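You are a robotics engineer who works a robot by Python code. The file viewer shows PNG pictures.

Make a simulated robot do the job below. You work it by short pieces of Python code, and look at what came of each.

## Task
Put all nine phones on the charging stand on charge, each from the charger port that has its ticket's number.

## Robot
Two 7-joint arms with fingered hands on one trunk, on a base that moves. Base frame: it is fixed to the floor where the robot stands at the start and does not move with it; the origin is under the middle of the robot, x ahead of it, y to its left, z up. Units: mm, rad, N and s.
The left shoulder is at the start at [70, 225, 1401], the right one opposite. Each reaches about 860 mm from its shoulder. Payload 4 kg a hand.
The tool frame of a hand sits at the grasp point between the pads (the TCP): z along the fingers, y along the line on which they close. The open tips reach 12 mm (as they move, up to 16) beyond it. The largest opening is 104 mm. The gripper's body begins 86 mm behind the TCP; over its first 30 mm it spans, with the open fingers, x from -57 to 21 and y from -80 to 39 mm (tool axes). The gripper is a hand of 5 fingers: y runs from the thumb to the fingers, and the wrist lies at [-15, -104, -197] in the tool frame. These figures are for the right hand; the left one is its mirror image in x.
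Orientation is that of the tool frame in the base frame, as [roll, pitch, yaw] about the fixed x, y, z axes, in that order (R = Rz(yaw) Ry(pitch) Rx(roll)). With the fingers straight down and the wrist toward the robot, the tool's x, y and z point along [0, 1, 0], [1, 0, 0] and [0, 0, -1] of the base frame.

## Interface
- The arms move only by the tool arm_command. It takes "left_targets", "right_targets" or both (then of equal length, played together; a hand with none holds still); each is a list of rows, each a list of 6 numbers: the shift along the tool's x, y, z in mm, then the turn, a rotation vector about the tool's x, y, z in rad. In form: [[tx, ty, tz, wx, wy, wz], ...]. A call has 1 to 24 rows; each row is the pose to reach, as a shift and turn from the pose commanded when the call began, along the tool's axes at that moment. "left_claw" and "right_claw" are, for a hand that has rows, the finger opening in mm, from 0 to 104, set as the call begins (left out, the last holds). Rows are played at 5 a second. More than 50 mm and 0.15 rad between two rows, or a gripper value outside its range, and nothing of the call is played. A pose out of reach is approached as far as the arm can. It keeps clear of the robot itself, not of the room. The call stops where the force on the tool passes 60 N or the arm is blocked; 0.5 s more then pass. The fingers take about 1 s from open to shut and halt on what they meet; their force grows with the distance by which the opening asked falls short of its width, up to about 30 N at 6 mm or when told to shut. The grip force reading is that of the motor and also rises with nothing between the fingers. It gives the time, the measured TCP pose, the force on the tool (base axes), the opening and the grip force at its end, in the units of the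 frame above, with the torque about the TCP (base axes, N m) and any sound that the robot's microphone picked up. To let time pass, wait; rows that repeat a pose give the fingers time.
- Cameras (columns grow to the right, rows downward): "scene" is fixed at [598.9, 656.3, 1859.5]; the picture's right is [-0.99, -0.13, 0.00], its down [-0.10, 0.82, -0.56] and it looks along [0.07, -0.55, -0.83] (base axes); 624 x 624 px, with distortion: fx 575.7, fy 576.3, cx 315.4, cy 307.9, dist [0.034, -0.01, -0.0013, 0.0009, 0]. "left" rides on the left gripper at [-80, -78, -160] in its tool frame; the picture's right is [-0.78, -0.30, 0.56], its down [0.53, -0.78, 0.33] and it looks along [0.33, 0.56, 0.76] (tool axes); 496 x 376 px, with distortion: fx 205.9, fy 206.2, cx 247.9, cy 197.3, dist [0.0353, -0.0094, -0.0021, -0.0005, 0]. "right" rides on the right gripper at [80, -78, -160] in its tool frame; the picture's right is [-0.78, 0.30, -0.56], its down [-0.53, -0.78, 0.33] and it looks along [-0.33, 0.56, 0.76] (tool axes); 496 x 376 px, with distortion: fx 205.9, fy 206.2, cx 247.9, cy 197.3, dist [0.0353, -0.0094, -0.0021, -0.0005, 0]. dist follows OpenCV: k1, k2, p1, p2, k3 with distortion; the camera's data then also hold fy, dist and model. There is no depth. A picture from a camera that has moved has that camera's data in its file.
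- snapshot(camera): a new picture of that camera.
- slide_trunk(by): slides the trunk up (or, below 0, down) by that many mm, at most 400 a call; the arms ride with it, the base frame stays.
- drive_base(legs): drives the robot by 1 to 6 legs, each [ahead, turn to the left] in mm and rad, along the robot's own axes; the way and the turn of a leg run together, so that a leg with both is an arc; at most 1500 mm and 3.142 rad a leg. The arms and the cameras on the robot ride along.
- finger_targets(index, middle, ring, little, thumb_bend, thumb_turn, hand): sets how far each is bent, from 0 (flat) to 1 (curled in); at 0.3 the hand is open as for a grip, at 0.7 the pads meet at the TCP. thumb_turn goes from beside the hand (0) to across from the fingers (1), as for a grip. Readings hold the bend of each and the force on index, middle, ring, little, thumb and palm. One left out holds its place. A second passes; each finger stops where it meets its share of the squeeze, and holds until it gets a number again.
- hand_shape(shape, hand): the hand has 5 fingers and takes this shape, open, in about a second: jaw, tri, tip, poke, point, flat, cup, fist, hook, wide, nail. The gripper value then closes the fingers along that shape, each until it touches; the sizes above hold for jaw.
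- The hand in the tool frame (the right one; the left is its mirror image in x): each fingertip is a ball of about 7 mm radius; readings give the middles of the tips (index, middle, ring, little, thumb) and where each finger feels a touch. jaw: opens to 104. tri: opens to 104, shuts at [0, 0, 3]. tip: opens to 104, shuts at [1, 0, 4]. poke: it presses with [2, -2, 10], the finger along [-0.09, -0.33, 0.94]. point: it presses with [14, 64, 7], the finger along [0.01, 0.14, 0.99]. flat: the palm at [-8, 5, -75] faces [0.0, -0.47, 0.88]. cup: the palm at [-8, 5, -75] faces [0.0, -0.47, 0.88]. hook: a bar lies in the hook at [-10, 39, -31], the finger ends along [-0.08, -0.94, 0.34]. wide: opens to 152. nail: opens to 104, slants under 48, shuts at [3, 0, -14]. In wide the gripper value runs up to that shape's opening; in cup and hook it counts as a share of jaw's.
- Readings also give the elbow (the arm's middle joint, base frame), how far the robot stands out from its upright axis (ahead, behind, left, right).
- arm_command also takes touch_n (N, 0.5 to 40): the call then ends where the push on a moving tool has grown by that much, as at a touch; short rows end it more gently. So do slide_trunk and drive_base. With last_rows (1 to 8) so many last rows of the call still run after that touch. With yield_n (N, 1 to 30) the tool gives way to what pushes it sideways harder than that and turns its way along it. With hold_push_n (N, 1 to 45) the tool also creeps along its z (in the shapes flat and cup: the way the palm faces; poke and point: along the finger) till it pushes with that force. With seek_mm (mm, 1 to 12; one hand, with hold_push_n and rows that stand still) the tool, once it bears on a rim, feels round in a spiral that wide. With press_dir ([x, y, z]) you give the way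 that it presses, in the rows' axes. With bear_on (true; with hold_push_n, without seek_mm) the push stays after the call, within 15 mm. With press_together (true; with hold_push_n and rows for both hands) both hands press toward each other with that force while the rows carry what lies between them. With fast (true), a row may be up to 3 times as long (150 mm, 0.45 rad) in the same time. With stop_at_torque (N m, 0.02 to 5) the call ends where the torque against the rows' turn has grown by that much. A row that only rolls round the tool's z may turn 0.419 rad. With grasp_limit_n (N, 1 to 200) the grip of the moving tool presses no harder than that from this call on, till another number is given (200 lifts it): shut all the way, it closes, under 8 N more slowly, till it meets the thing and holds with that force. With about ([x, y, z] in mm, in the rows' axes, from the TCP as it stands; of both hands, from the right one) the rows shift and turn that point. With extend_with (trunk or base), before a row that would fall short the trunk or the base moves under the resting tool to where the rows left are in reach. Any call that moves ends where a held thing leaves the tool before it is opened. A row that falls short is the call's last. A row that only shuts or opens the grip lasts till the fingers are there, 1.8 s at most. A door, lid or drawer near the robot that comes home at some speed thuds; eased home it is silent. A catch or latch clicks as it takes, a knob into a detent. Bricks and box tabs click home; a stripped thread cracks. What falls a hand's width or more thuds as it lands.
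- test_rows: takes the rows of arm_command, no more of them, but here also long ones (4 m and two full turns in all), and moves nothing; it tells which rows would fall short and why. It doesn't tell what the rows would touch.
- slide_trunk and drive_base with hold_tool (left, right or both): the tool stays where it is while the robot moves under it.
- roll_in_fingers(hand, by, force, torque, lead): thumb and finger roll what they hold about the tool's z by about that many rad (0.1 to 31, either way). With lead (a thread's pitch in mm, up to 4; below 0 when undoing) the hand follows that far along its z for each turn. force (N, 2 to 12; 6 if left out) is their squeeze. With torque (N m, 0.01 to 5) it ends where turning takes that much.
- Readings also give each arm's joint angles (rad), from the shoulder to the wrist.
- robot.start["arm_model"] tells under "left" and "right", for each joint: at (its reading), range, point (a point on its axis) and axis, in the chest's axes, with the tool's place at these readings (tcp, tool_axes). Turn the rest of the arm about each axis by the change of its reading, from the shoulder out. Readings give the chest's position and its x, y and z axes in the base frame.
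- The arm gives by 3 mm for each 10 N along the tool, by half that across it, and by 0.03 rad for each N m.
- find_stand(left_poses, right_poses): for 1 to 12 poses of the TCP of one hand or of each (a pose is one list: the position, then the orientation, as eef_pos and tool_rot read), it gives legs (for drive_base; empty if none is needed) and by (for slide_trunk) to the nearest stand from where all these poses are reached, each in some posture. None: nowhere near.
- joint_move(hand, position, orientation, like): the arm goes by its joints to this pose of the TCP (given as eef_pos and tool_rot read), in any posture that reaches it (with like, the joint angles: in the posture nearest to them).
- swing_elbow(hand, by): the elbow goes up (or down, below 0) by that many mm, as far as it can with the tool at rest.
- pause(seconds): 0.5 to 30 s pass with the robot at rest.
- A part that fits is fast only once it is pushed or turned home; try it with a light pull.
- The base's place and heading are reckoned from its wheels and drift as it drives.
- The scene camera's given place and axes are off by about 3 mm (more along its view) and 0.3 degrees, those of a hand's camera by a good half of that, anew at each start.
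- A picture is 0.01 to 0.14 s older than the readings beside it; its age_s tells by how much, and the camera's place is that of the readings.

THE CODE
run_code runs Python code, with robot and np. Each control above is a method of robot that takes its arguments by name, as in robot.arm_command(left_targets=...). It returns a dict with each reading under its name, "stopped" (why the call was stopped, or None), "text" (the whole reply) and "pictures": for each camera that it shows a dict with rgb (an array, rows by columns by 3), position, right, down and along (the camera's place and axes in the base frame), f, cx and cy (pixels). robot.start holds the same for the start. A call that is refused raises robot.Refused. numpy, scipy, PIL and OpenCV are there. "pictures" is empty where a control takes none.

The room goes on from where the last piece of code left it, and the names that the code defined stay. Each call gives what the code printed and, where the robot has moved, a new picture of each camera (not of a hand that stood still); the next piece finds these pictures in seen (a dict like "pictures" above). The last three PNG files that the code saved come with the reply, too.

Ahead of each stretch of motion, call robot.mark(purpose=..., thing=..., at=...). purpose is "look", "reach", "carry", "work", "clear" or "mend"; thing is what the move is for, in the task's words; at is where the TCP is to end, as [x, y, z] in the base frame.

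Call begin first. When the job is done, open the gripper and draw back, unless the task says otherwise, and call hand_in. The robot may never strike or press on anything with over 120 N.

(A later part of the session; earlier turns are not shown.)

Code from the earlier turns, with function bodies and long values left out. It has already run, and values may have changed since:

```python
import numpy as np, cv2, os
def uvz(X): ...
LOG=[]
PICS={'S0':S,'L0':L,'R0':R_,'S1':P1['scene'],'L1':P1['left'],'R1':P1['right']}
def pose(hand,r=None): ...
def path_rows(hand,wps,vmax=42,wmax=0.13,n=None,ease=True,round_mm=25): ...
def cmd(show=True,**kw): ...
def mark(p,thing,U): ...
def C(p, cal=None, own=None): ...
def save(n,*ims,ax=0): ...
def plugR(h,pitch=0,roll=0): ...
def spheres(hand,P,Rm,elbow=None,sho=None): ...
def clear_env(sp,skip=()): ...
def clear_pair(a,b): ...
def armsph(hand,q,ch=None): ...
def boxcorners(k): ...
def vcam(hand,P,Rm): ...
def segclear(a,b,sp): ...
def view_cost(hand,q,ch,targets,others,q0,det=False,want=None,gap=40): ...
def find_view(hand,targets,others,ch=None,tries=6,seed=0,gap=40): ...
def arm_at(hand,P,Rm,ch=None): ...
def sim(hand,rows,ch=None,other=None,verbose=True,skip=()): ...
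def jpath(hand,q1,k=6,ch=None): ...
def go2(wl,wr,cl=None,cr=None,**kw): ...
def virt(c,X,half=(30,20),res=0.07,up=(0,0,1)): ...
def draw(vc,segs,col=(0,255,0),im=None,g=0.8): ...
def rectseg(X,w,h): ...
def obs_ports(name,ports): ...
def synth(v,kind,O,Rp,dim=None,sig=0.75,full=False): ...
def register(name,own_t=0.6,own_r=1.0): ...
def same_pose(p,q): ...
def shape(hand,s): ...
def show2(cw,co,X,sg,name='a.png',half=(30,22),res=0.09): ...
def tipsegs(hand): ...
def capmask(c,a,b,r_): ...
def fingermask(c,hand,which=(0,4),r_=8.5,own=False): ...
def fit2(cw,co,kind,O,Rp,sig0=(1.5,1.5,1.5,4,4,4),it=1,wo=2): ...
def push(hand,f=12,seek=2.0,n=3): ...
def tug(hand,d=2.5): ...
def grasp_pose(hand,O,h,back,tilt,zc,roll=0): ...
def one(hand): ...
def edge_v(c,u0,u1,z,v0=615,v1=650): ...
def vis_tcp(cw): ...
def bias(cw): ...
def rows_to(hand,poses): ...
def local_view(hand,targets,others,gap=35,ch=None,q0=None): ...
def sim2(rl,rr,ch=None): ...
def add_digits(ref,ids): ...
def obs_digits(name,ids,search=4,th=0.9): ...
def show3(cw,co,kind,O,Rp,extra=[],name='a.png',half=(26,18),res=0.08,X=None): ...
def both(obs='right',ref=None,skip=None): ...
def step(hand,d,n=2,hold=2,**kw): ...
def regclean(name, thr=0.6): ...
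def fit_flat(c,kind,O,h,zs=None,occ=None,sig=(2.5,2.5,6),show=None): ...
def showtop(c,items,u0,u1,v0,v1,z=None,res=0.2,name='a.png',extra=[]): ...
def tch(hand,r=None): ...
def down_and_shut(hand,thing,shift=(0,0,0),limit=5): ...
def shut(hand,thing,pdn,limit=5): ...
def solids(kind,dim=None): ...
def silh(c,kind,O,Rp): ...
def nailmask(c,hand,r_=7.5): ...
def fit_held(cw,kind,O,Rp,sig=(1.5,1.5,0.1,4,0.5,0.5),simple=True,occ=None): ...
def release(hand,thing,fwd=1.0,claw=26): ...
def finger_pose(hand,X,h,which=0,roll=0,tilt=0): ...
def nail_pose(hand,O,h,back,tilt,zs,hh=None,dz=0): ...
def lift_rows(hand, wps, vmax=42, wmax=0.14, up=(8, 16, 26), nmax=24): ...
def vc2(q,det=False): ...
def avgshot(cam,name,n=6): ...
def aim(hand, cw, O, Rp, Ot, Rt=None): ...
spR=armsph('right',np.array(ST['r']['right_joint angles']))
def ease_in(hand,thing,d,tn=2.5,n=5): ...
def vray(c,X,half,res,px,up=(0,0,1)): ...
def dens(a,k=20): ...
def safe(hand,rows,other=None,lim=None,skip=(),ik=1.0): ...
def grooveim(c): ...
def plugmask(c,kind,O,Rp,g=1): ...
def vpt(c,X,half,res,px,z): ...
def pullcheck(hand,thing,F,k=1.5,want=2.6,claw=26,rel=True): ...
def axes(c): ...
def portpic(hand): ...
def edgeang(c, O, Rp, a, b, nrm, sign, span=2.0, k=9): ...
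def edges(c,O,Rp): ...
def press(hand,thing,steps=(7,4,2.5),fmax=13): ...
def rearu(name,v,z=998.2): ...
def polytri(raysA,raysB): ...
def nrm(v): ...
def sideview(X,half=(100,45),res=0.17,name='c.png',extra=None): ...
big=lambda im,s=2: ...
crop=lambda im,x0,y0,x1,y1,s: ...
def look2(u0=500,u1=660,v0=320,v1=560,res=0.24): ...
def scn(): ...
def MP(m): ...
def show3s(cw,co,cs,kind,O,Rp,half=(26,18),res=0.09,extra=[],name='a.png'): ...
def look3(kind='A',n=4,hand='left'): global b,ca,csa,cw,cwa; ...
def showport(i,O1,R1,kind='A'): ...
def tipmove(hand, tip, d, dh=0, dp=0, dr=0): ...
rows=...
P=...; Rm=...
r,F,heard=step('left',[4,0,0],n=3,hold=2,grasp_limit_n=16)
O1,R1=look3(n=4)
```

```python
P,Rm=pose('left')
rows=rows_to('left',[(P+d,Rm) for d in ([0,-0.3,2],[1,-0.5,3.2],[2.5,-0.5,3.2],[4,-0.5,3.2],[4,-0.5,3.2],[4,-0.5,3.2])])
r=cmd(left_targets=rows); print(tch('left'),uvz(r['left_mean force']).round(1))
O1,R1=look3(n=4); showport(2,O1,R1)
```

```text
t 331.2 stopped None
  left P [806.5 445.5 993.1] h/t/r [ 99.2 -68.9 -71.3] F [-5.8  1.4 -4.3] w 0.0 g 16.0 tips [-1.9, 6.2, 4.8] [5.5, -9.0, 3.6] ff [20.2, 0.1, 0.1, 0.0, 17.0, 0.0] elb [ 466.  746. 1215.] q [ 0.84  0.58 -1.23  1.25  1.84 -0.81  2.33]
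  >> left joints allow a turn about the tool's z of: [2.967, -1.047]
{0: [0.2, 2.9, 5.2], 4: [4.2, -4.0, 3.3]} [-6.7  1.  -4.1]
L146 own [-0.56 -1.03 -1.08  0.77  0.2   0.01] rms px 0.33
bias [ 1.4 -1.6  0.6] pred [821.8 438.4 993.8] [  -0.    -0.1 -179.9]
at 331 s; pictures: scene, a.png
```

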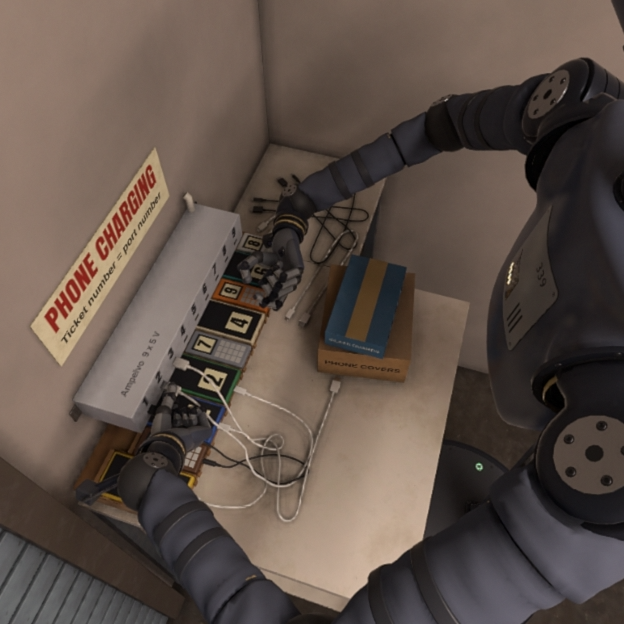

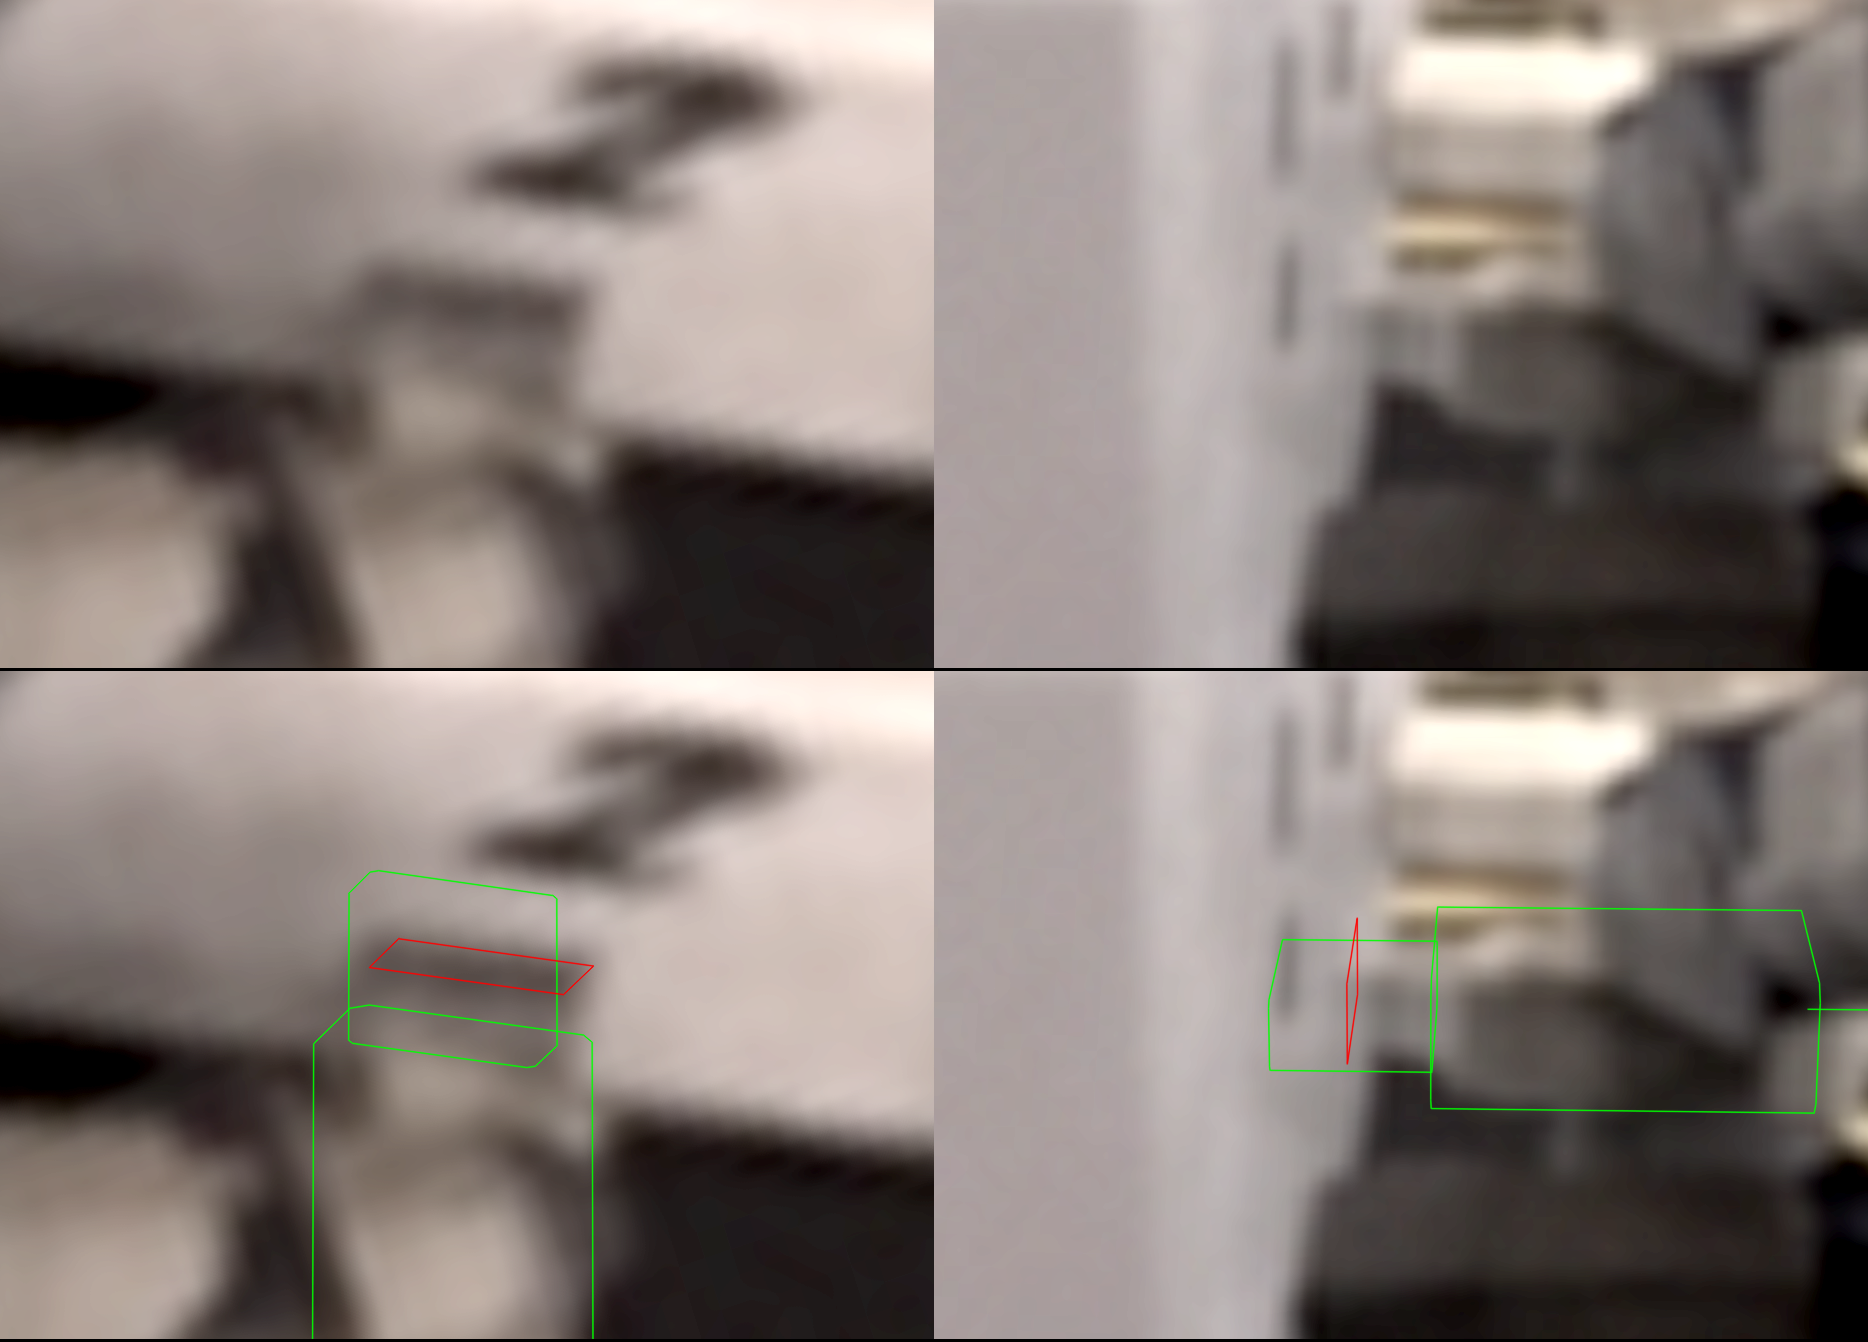

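```python
P,Rm=pose('left')
T,RT=tipmove('left',np.array([829.3,437,994.5]),[0,-0.6,-2.0],dh=1.5,dp=-9); print((T-P).round(1))
rows=path_rows('left',[(T,RT)],n=4,ease=False)
r=cmd(left_targets=safe('left',rows+[rows[-1]]*2,spR,lim={'charger':-2})); print(tch('left'),uvz(r['left_mean force']).round(1))
O1,R1=look3(n=4); showport(2,O1,R1)
```

```text
[-0.3 -1.2  1.8]
left 6 rows; q [ 0.89  0.55 -1.26  1.2   1.87 -0.92  2.46] {'stand': (31.9, 0), 'charger': (-0.5, 3), 'frame': (37.9, 5), 'ikerr': (-0.2, 0)}
t 332.5 stopped None
  left P [804.4 444.7 994.8] h/t/r [ 97.5 -65.5 -62.4] F [-5.6  2.5 -3.8] w 0.0 g 16.3 tips [-1.9, 6.2, 4.8] [6.8, -8.1, 3.1] ff [19.7, 0.0, 0.0, 0.1, 17.4, 0.0] elb [ 482.  737. 1220.] q [ 0.89  0.55 -1.26  1.21  1.87 -0.92  2.46]
  >> left joints allow a turn about the tool's z of: [3.316, -1.047]
{0: [0.2, 2.8, 4.4], 4: [4.8, -4.1, 3.6]} [-6.6  2.1 -3.7]
L147 own [ 0.52 -0.12 -1.3   0.21  6.09  0.12] rms px 0.28
bias [-0.9 -1.4  0.2] pred [822.2 437.9 993.4] [   1.3   -9.1 -179.8]
at 333 s; pictures: scene, left, a.png
```

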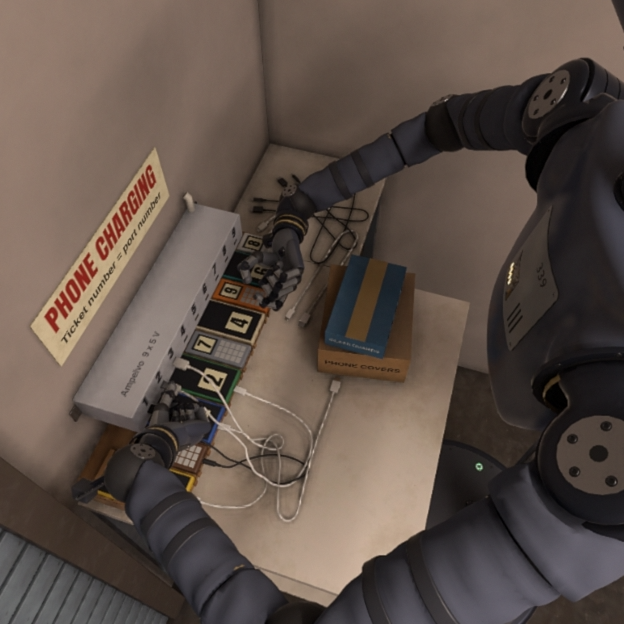

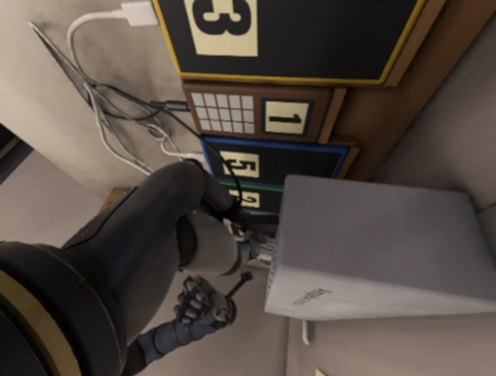

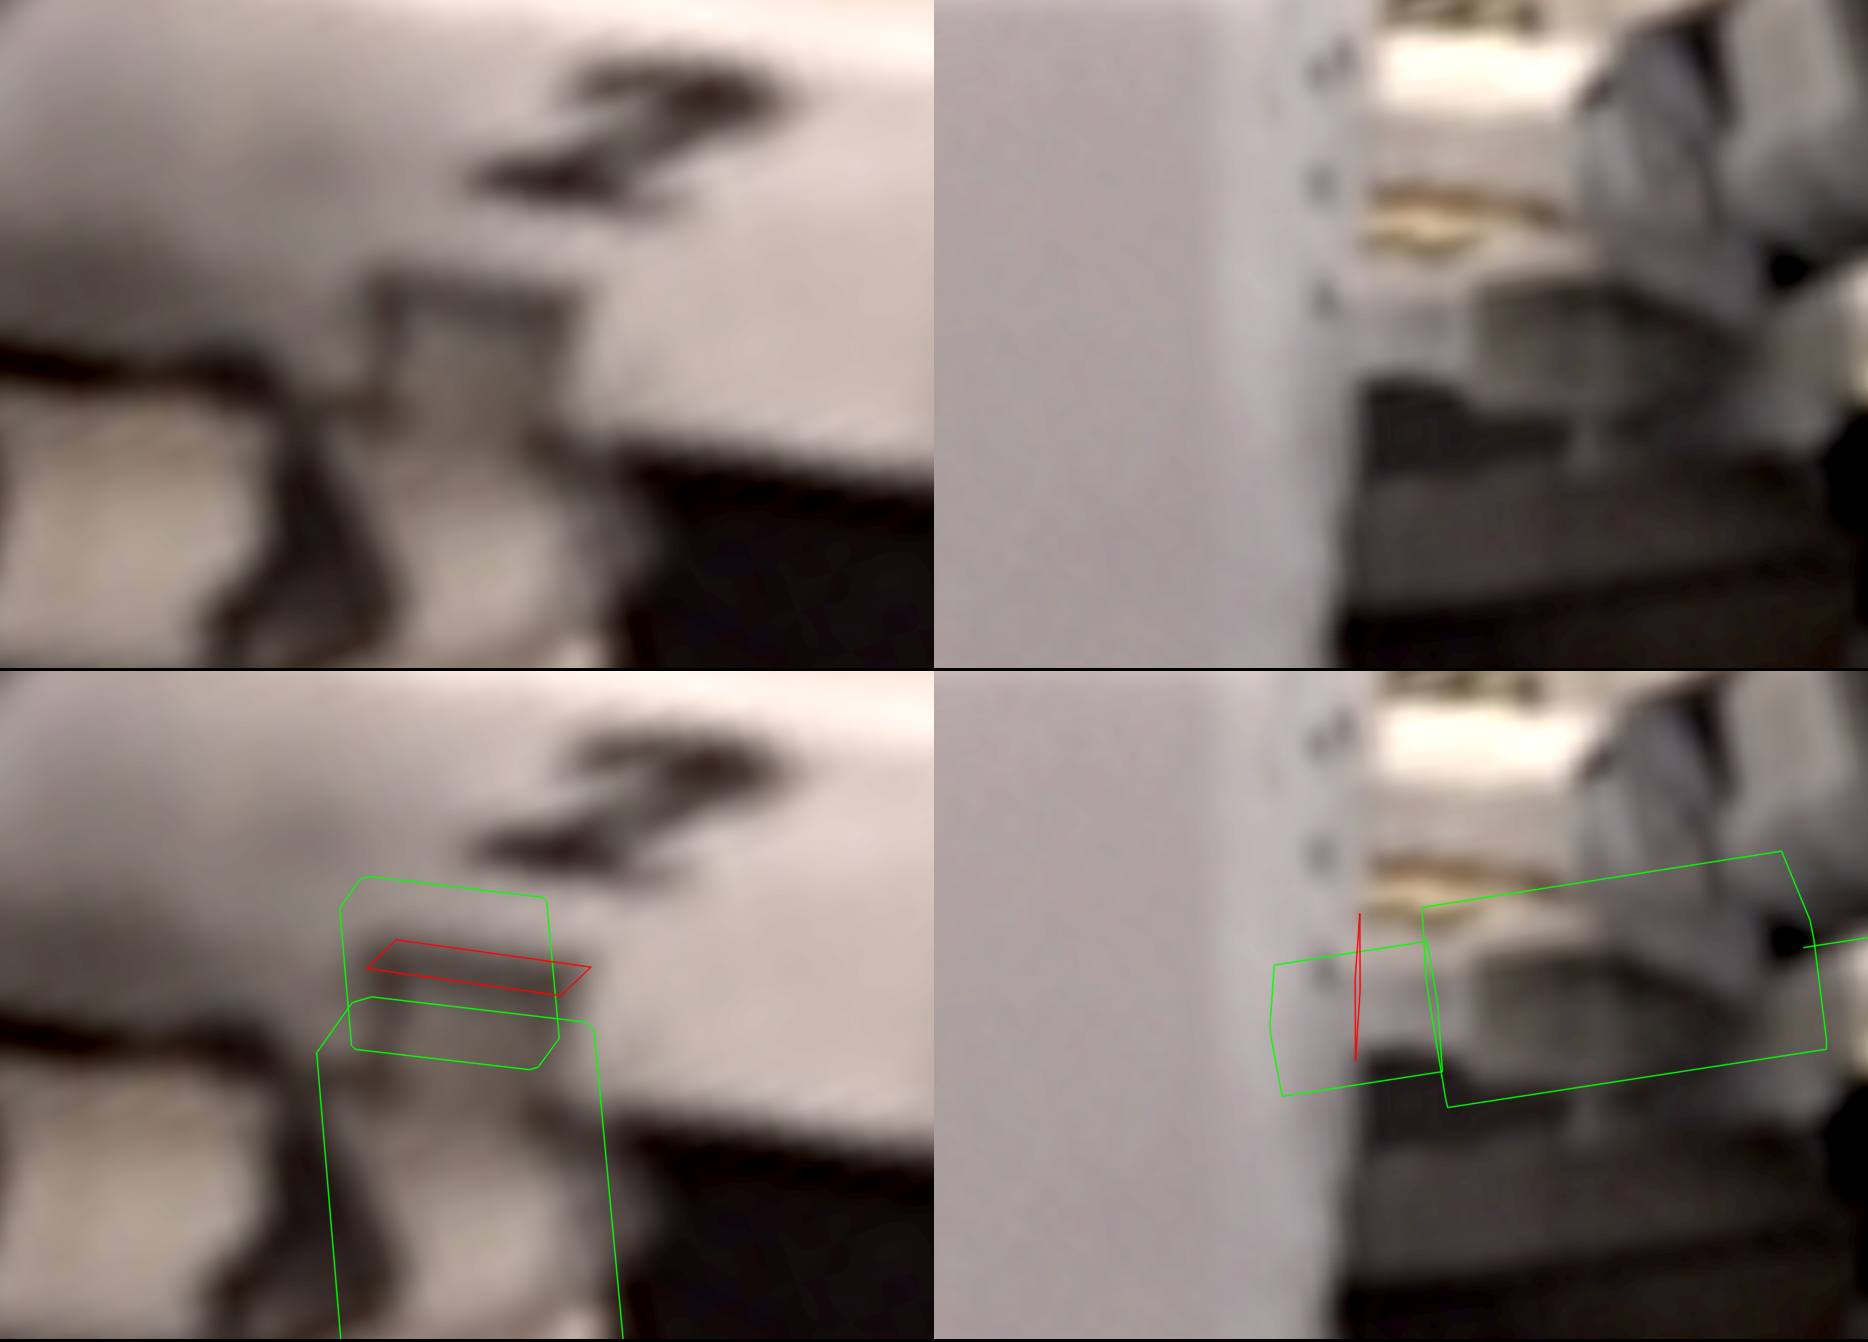

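```python
P,Rm=pose('left')
T,RT=tipmove('left',np.array([829.3,437,994.5]),[0,0,0.3],dh=11); print((T-P).round(1))
rows=path_rows('left',[(T,RT)],n=4,ease=False)
r=cmd(left_targets=safe('left',rows+[rows[-1]]*2,spR,lim={'charger':-2})); print(tch('left'),uvz(r['left_mean force']).round(1))
O1,R1=look3(n=4); showport(2,np.array([820.3,436.9,994.3]),plugR(0))
```

```text
[-1.3 -4.8  0.3]
left 6 rows; q [ 0.87  0.61 -1.31  1.38  1.72 -0.71  2.77] {'stand': (36.7, 0), 'charger': (2.5, 0), 'ikerr': (-0.1, 3)}
t 333.8 stopped None
  left P [805.1 440.8 995.5] h/t/r [108.4 -65.6 -62.2] F [-6.2  3.5 -1.4] w 0.0 g 15.8 tips [-1.9, 6.2, 4.8] [6.8, -8.1, 3.1] ff [20.6, 0.0, 0.0, 0.1, 18.2, 0.1] elb [ 467.  752. 1223.] q [ 0.87  0.61 -1.3   1.37  1.73 -0.72  2.76]
  >> left joints allow a turn about the tool's z of: [1.92, -1.571]
{0: [-0.5, 2.9, 4.2], 4: [4.2, -4.9, 3.1]} [-5.8  2.6 -2.2]
L148 own [ 0.09 -0.74 -0.1   0.56  0.88  0.29] rms px 0.70
bias [ 0.9 -1.   0.5] pred [822.4 436.8 993.7] [  12.1   -9.3 -179.9]
at 334 s; pictures: scene, left, a.png
```

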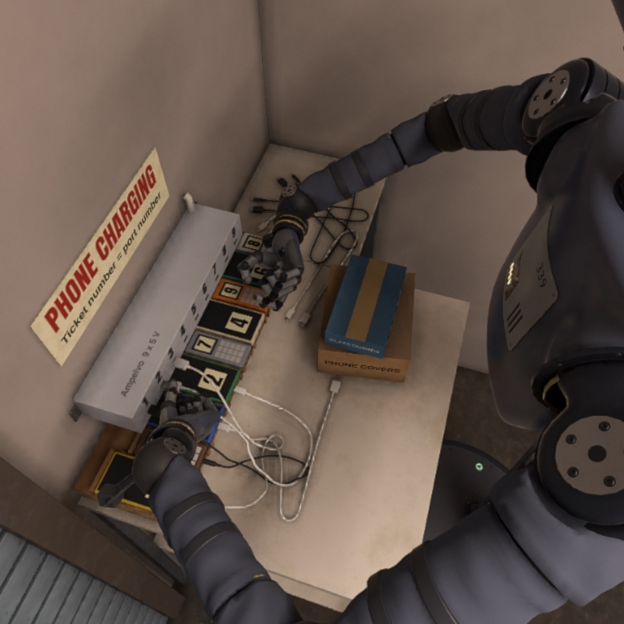

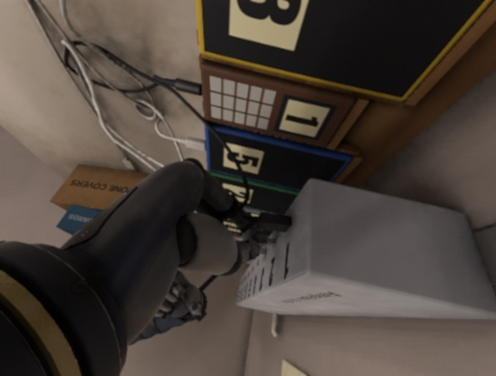

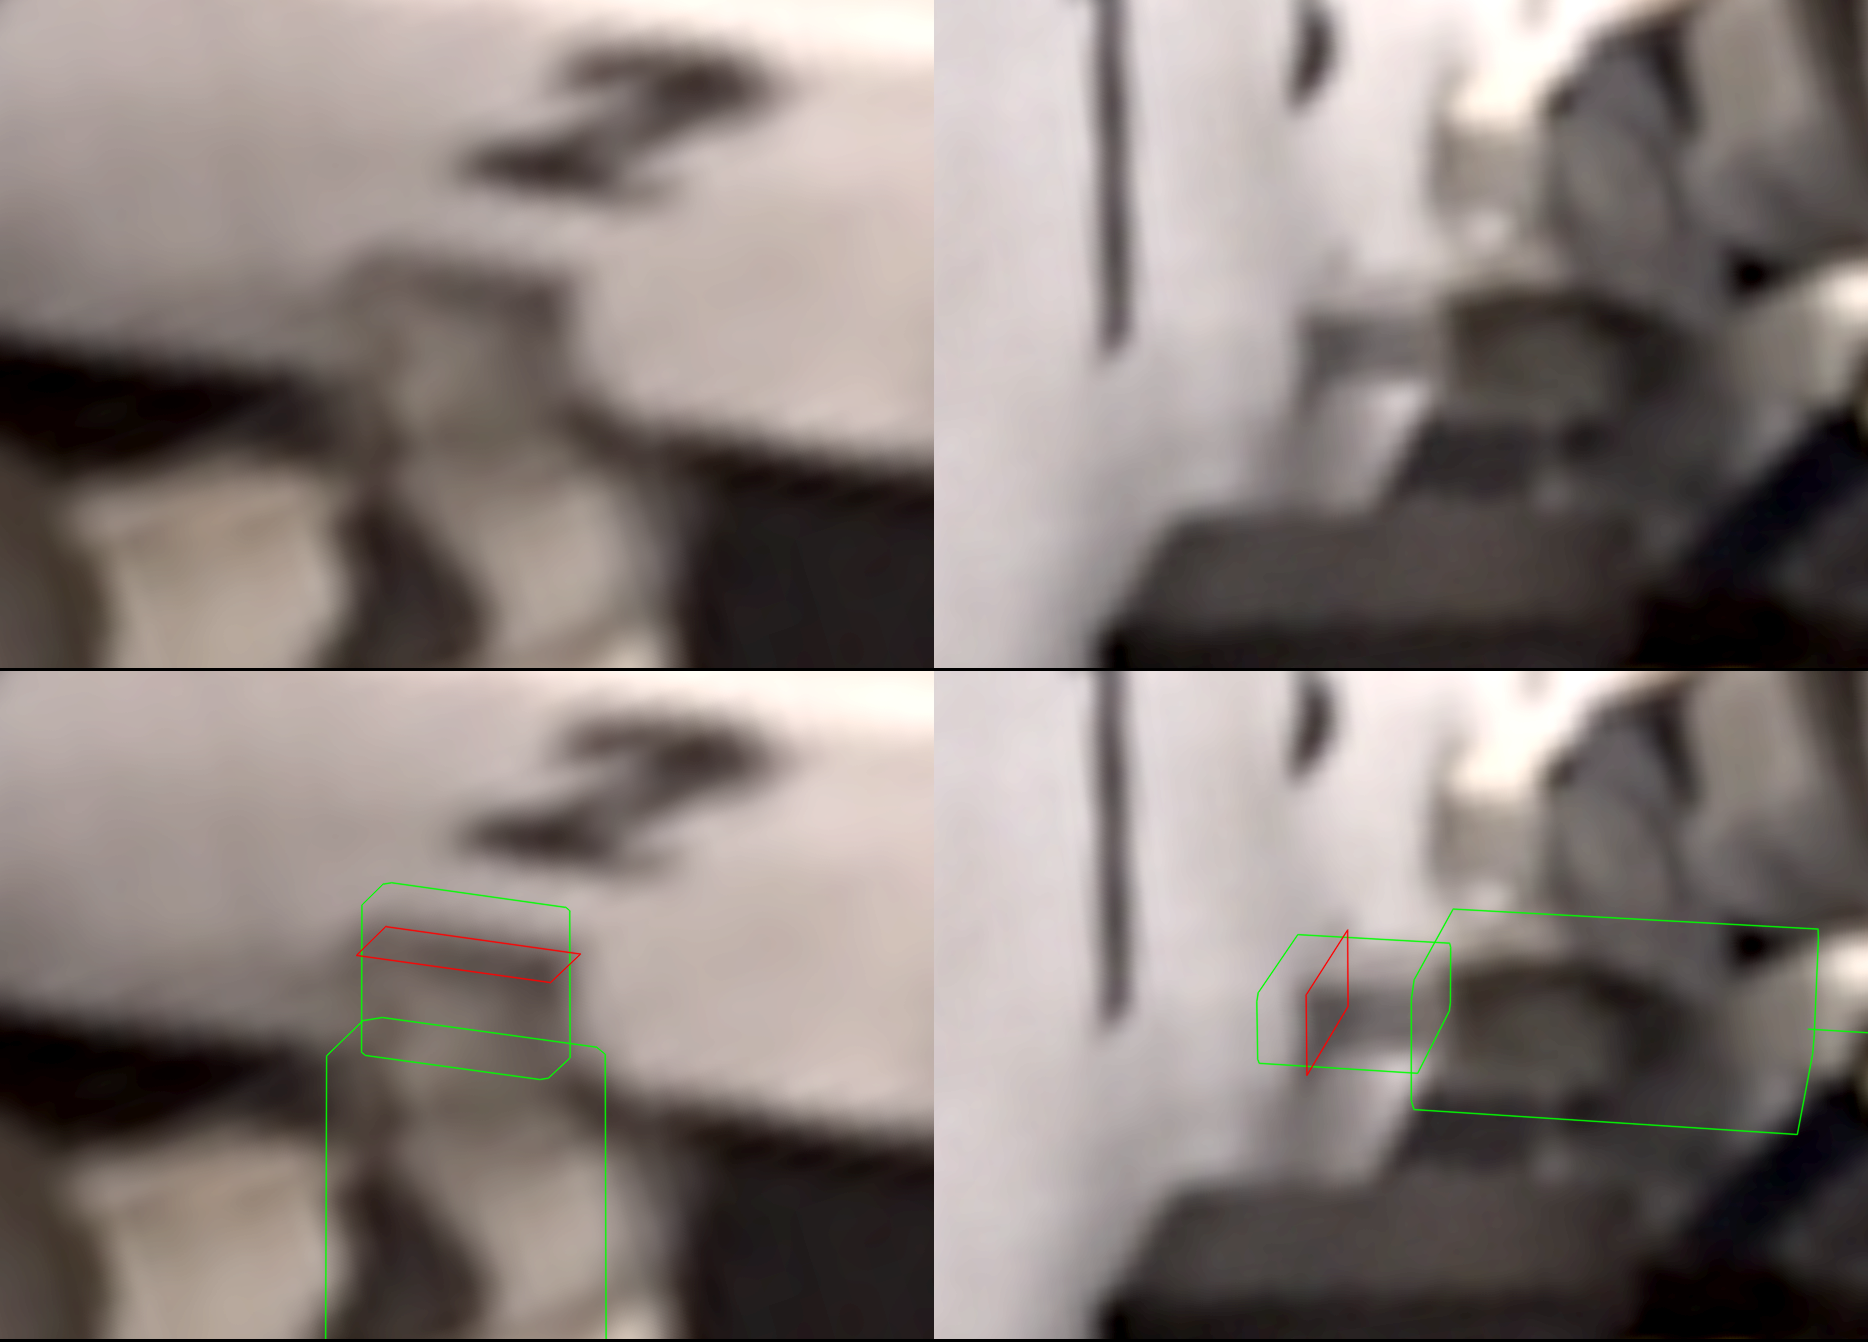

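```python
def facenormal(l):
    P,Rm=pose('left',l); t=np.array(l['left_fingertips']); n=Rm@(t[4]-t[0]); n/=np.linalg.norm(n)
    return np.degrees([-np.arctan2(n[0],n[2]),-np.arctan2(n[1],n[2])]).round(1),(P+Rm@(t[4]+t[0])/2).round(1)
for l in LOG[-11:]: print(l['time'],facenormal(l),l['left_wrist_torque'])
csa=C(avgshot('scene','Sx1',10)); v=virt(csa,np.array([812,440,994.]),(36,26),0.08,up=(1,0,0))
p=avgshot('right','Ravg3',8); p['own']=PICS['R50']['own']; ca=C(p); v2=virt(ca,np.array([812,437,994.]),(36,26),0.08)
O1=np.array([818.4,436.9,994.6]); R1=plugR(0)
save('a.png',np.concatenate([draw(v,[]),draw(v2,[])],1),np.concatenate([draw(v,tipsegs('left'),(255,0,0),draw(v,silh(csa,'A',O1,R1))),draw(v2,tipsegs('left'),(255,0,0),draw(v2,silh(ca,'A',O1,R1)))],1))
```

```text
319.1 (array([-4.2,  5.1]), array([790.6, 440. , 995.7])) [-0.02, 0.01, 0.04]
320.1 (array([-4.7, -4.1]), array([799. , 440.6, 994.8])) [0.02, -0.01, 0.07]
321.7 (array([-1.3, -3. ]), array([802.8, 437.6, 996. ])) [-0.01, 0.03, 0.06]
323.5 (array([6.5, 0.9]), array([804. , 438.9, 994.7])) [-0.01, 0.0, 0.07]
325.0 (array([5.1, 8.1]), array([800.6, 441.7, 998. ])) [-0.04, -0.01, 0.02]
326.2 (array([-0.3,  8. ]), array([800.9, 440.5, 998.5])) [-0.04, 0.03, 0.03]
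328.0 (array([-0.3,  8. ]), array([802. , 440.3, 995.7])) [-0.03, 0.01, 0.09]
329.8 (array([6.6, 5.5]), array([806. , 441. , 992.4])) [0.02, 0.0, 0.03]
331.2 (array([6.2, 6.4]), array([807.5, 441. , 994.5])) [0.01, 0.06, 0.05]
332.5 (array([2.6, 7.4]), array([804.9, 440.2, 995.9])) [-0.03, 0.02, 0.03]
333.8 (array([0.9, 7.6]), array([806.5, 436.4, 996.6])) [0.0, 0.06, -0.03]
at 334 s; pictures: a.png
```

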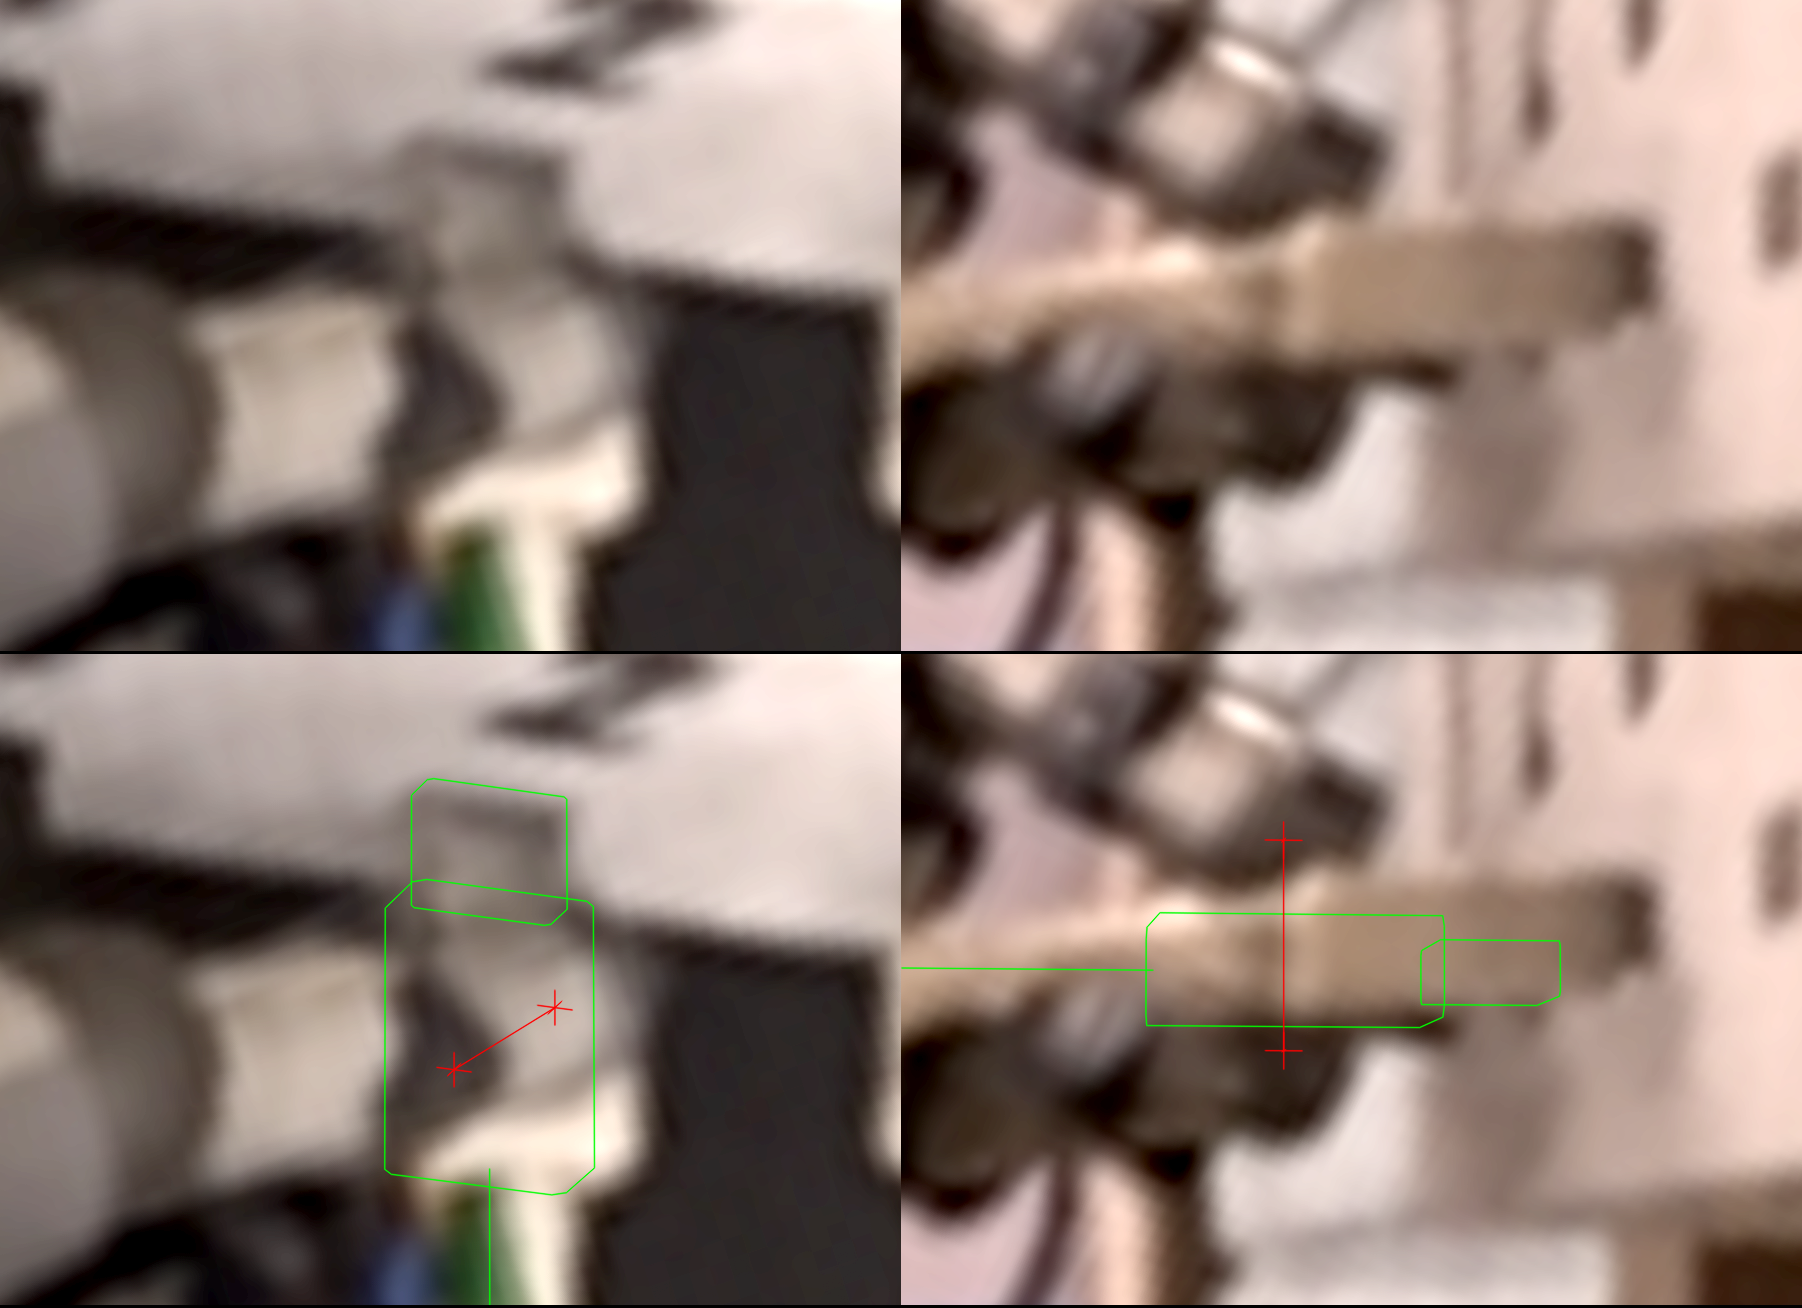

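```python
P,Rm=pose('left')
T,RT=tipmove('left',np.array([828,437,994.5]),[0,2.8,-1.6],dr=-7); print((T-P).round(1))
rows=path_rows('left',[(T,RT)],n=3,ease=False)+rows_to('left',[(T+[d,0,0],RT) for d in (1.5,3,3,3)])
r=cmd(left_targets=safe('left',rows,spR,lim={'charger':-2})); print(tch('left'),uvz(r['left_mean force']).round(1),facenormal(r))
O1,R1=look3(n=4); showport(2,np.array([820.3,436.9,994.3]),plugR(0))
```

```text
[ 0.   2.8 -2.2]
left 7 rows; q [ 0.79  0.58 -1.2   1.28  1.9  -0.75  2.55] {'stand': (32.7, 2), 'charger': (1.3, 6), 'ikerr': (-0.0, 6)}
t 335.4 stopped None
  left P [807.3 442.1 994.3] h/t/r [120.  -78.6 -59.2] F [-7.5  0.3 -3.2] w 0.0 g 15.6 tips [-1.9, 6.2, 4.8] [6.8, -8.1, 3.1] ff [19.8, 0.0, 0.0, 0.1, 17.3, 0.0] elb [ 456.  747. 1202.] q [ 0.79  0.58 -1.2   1.29  1.89 -0.75  2.57]
  >> left joints allow a turn about the tool's z of: [1.92, -1.222]
{0: [0.6, 3.1, 4.2], 4: [4.8, -3.1, 3.2]} [-7.3  0.8 -2.2] (array([0.8, 0.7]), array([808.7, 437.8, 995.9]))
L149 own [-0.04 -0.25 -0.18 -0.08  3.53  0.25] rms px 0.26
bias [ 0.8 -0.5  0.7] pred [824.7 437.6 992.8] [ 11.2 -10.8 173.2]
at 335 s; pictures: scene, left, a.png
```

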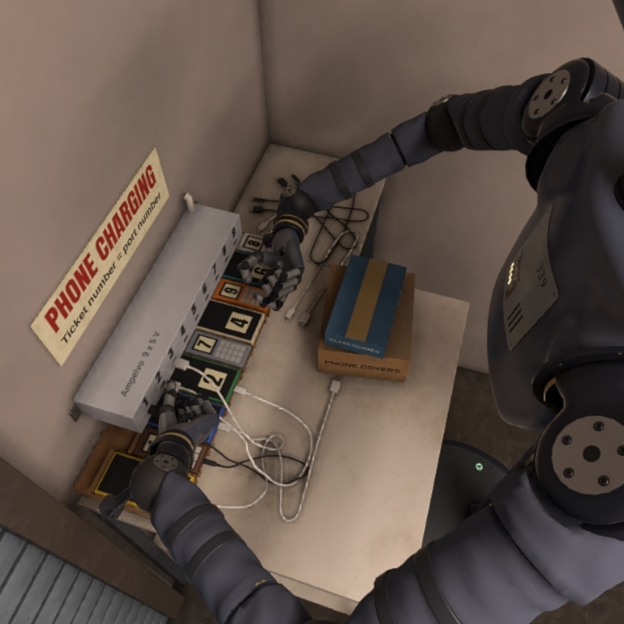

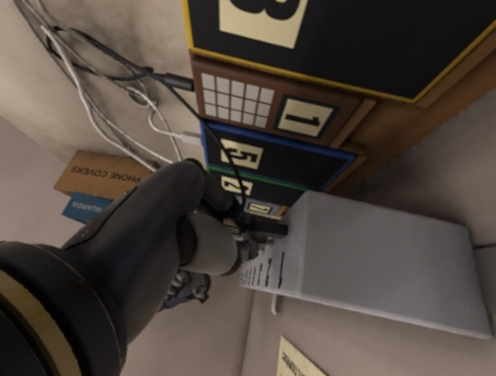

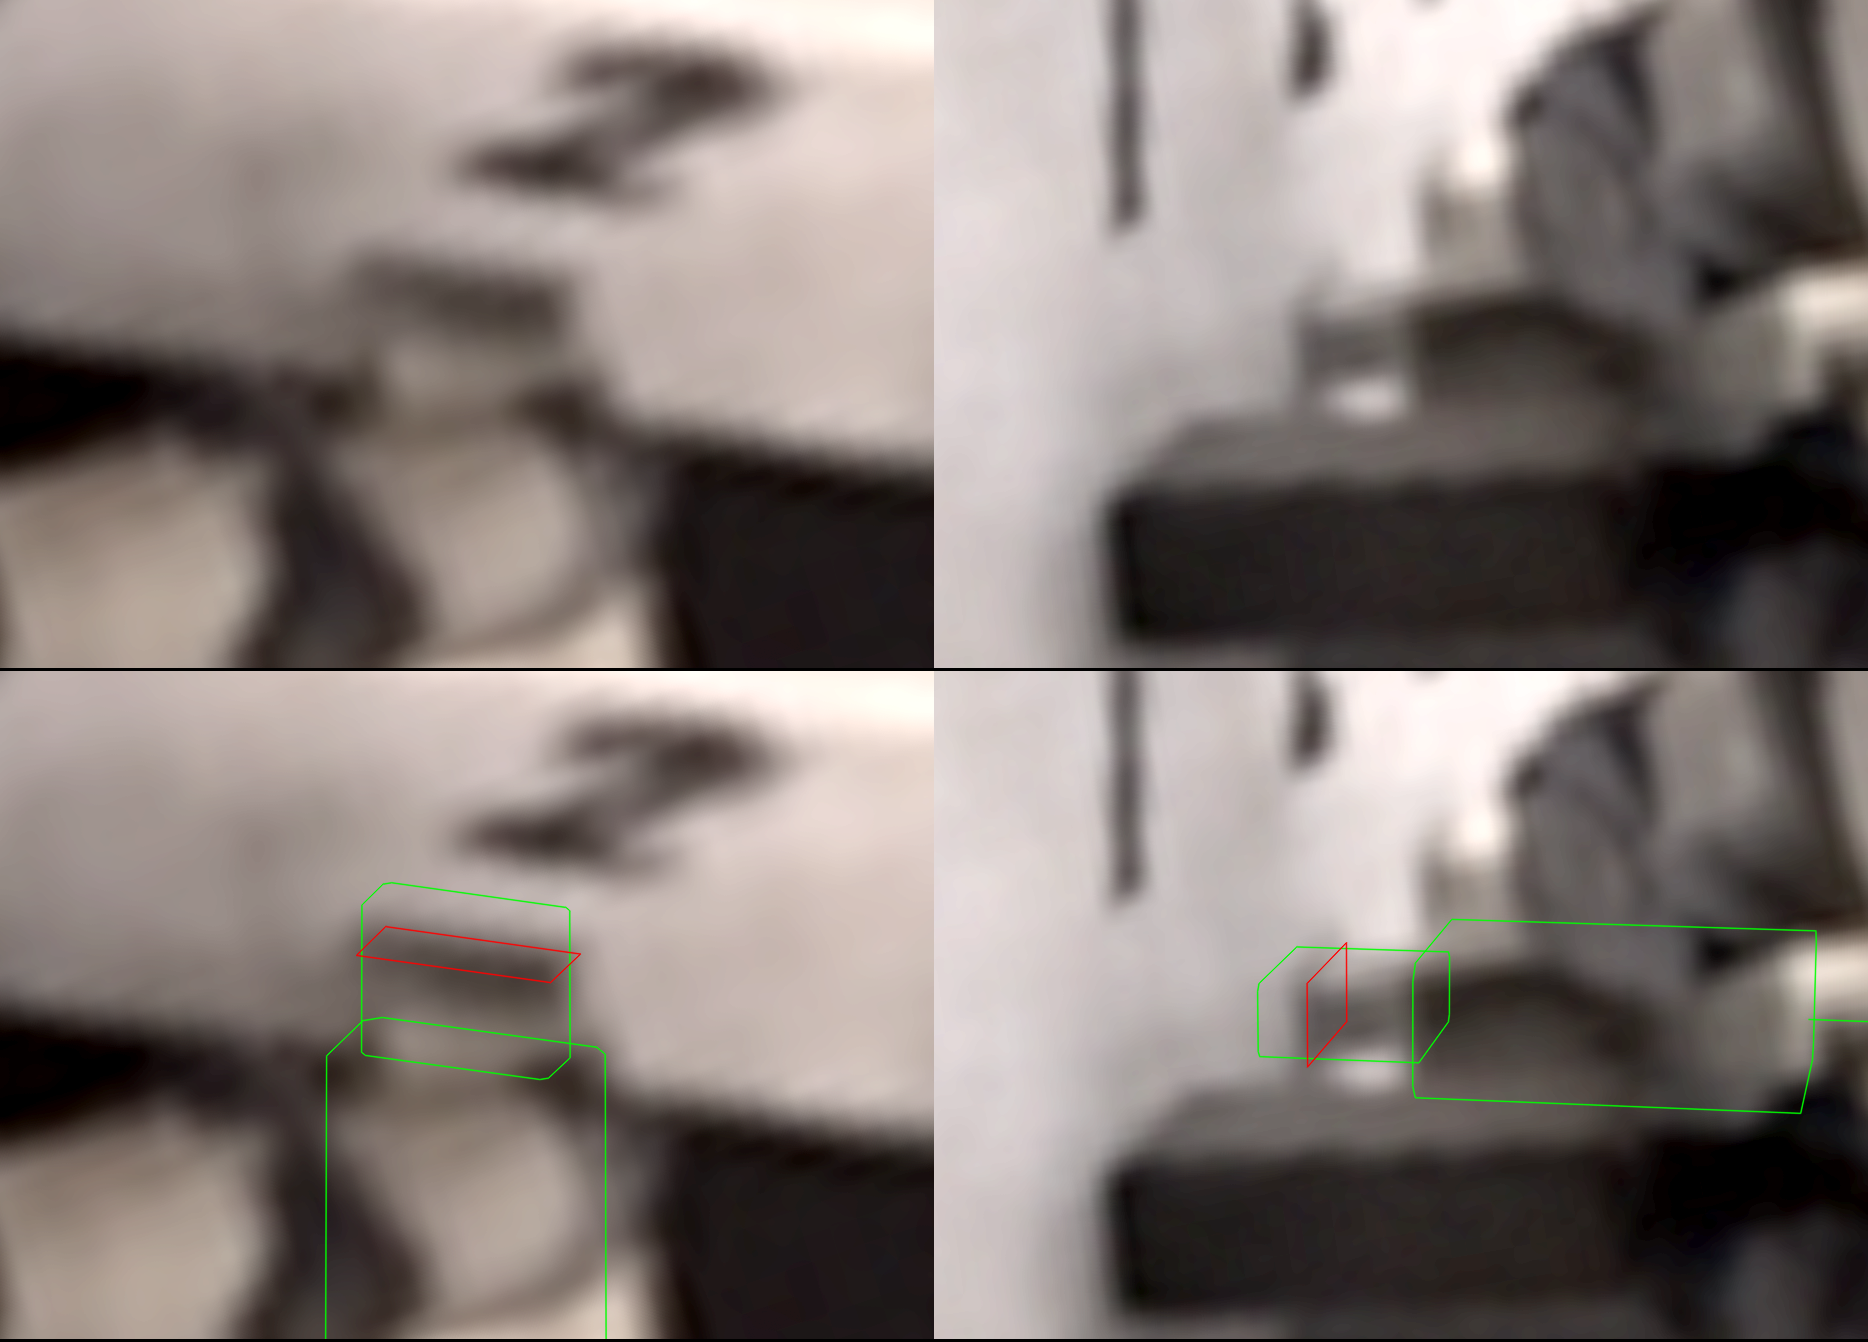

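```python
P,Rm=pose('left')
T,RT=tipmove('left',np.array([829.8,437,994.3]),[1,0,-0.3],dp=4.5); print((T-P).round(1))
rows=path_rows('left',[(T,RT)],n=2,ease=False)+rows_to('left',[(T+[d,0,0],RT) for d in (1.3,2.6,2.6,2.6)])
r=cmd(left_targets=safe('left',rows,spR,lim={'charger':-2})); print(tch('left'),uvz(r['left_mean force']).round(1),facenormal(r))
O1,R1=look3(n=4); showport(2,np.array([823.3,436.9,994.3]),plugR(0))
```

```text
[ 1.1  0.  -2.1]
left 6 rows; q [ 0.75  0.58 -1.17  1.28  1.89 -0.7   2.48] {'stand': (28.8, 5), 'charger': (1.2, 3), 'ikerr': (-0.0, 5)}
t 336.7 stopped None
  left P [807.9 442.1 991.3] h/t/r [124.2 -83.5 -63.1] F [-10.5   2.   -1. ] w 0.0 g 16.0 tips [-1.9, 6.2, 4.8] [8.0, -7.3, 1.6] ff [19.1, 0.0, 0.0, 0.1, 18.3, 0.0] elb [ 450.  744. 1198.] q [ 0.75  0.58 -1.17  1.29  1.89 -0.7   2.48]
  >> left joints allow a turn about the tool's z of: [1.92, -1.047]
{0: [0.6, 3.1, 3.5], 4: [4.3, -3.3, 3.0]} [-10.5   1.1  -2.2] (array([12.3, -0.1]), array([808.1, 438. , 993. ]))
L150 own [ 0.5  -0.62 -0.22  0.06  2.52  0.39] rms px 0.49
bias [ 0.2 -0.7  0.9] pred [826.  437.7 991.1] [ 10.9  -6.4 172.3]
at 337 s; pictures: scene, left, a.png
```

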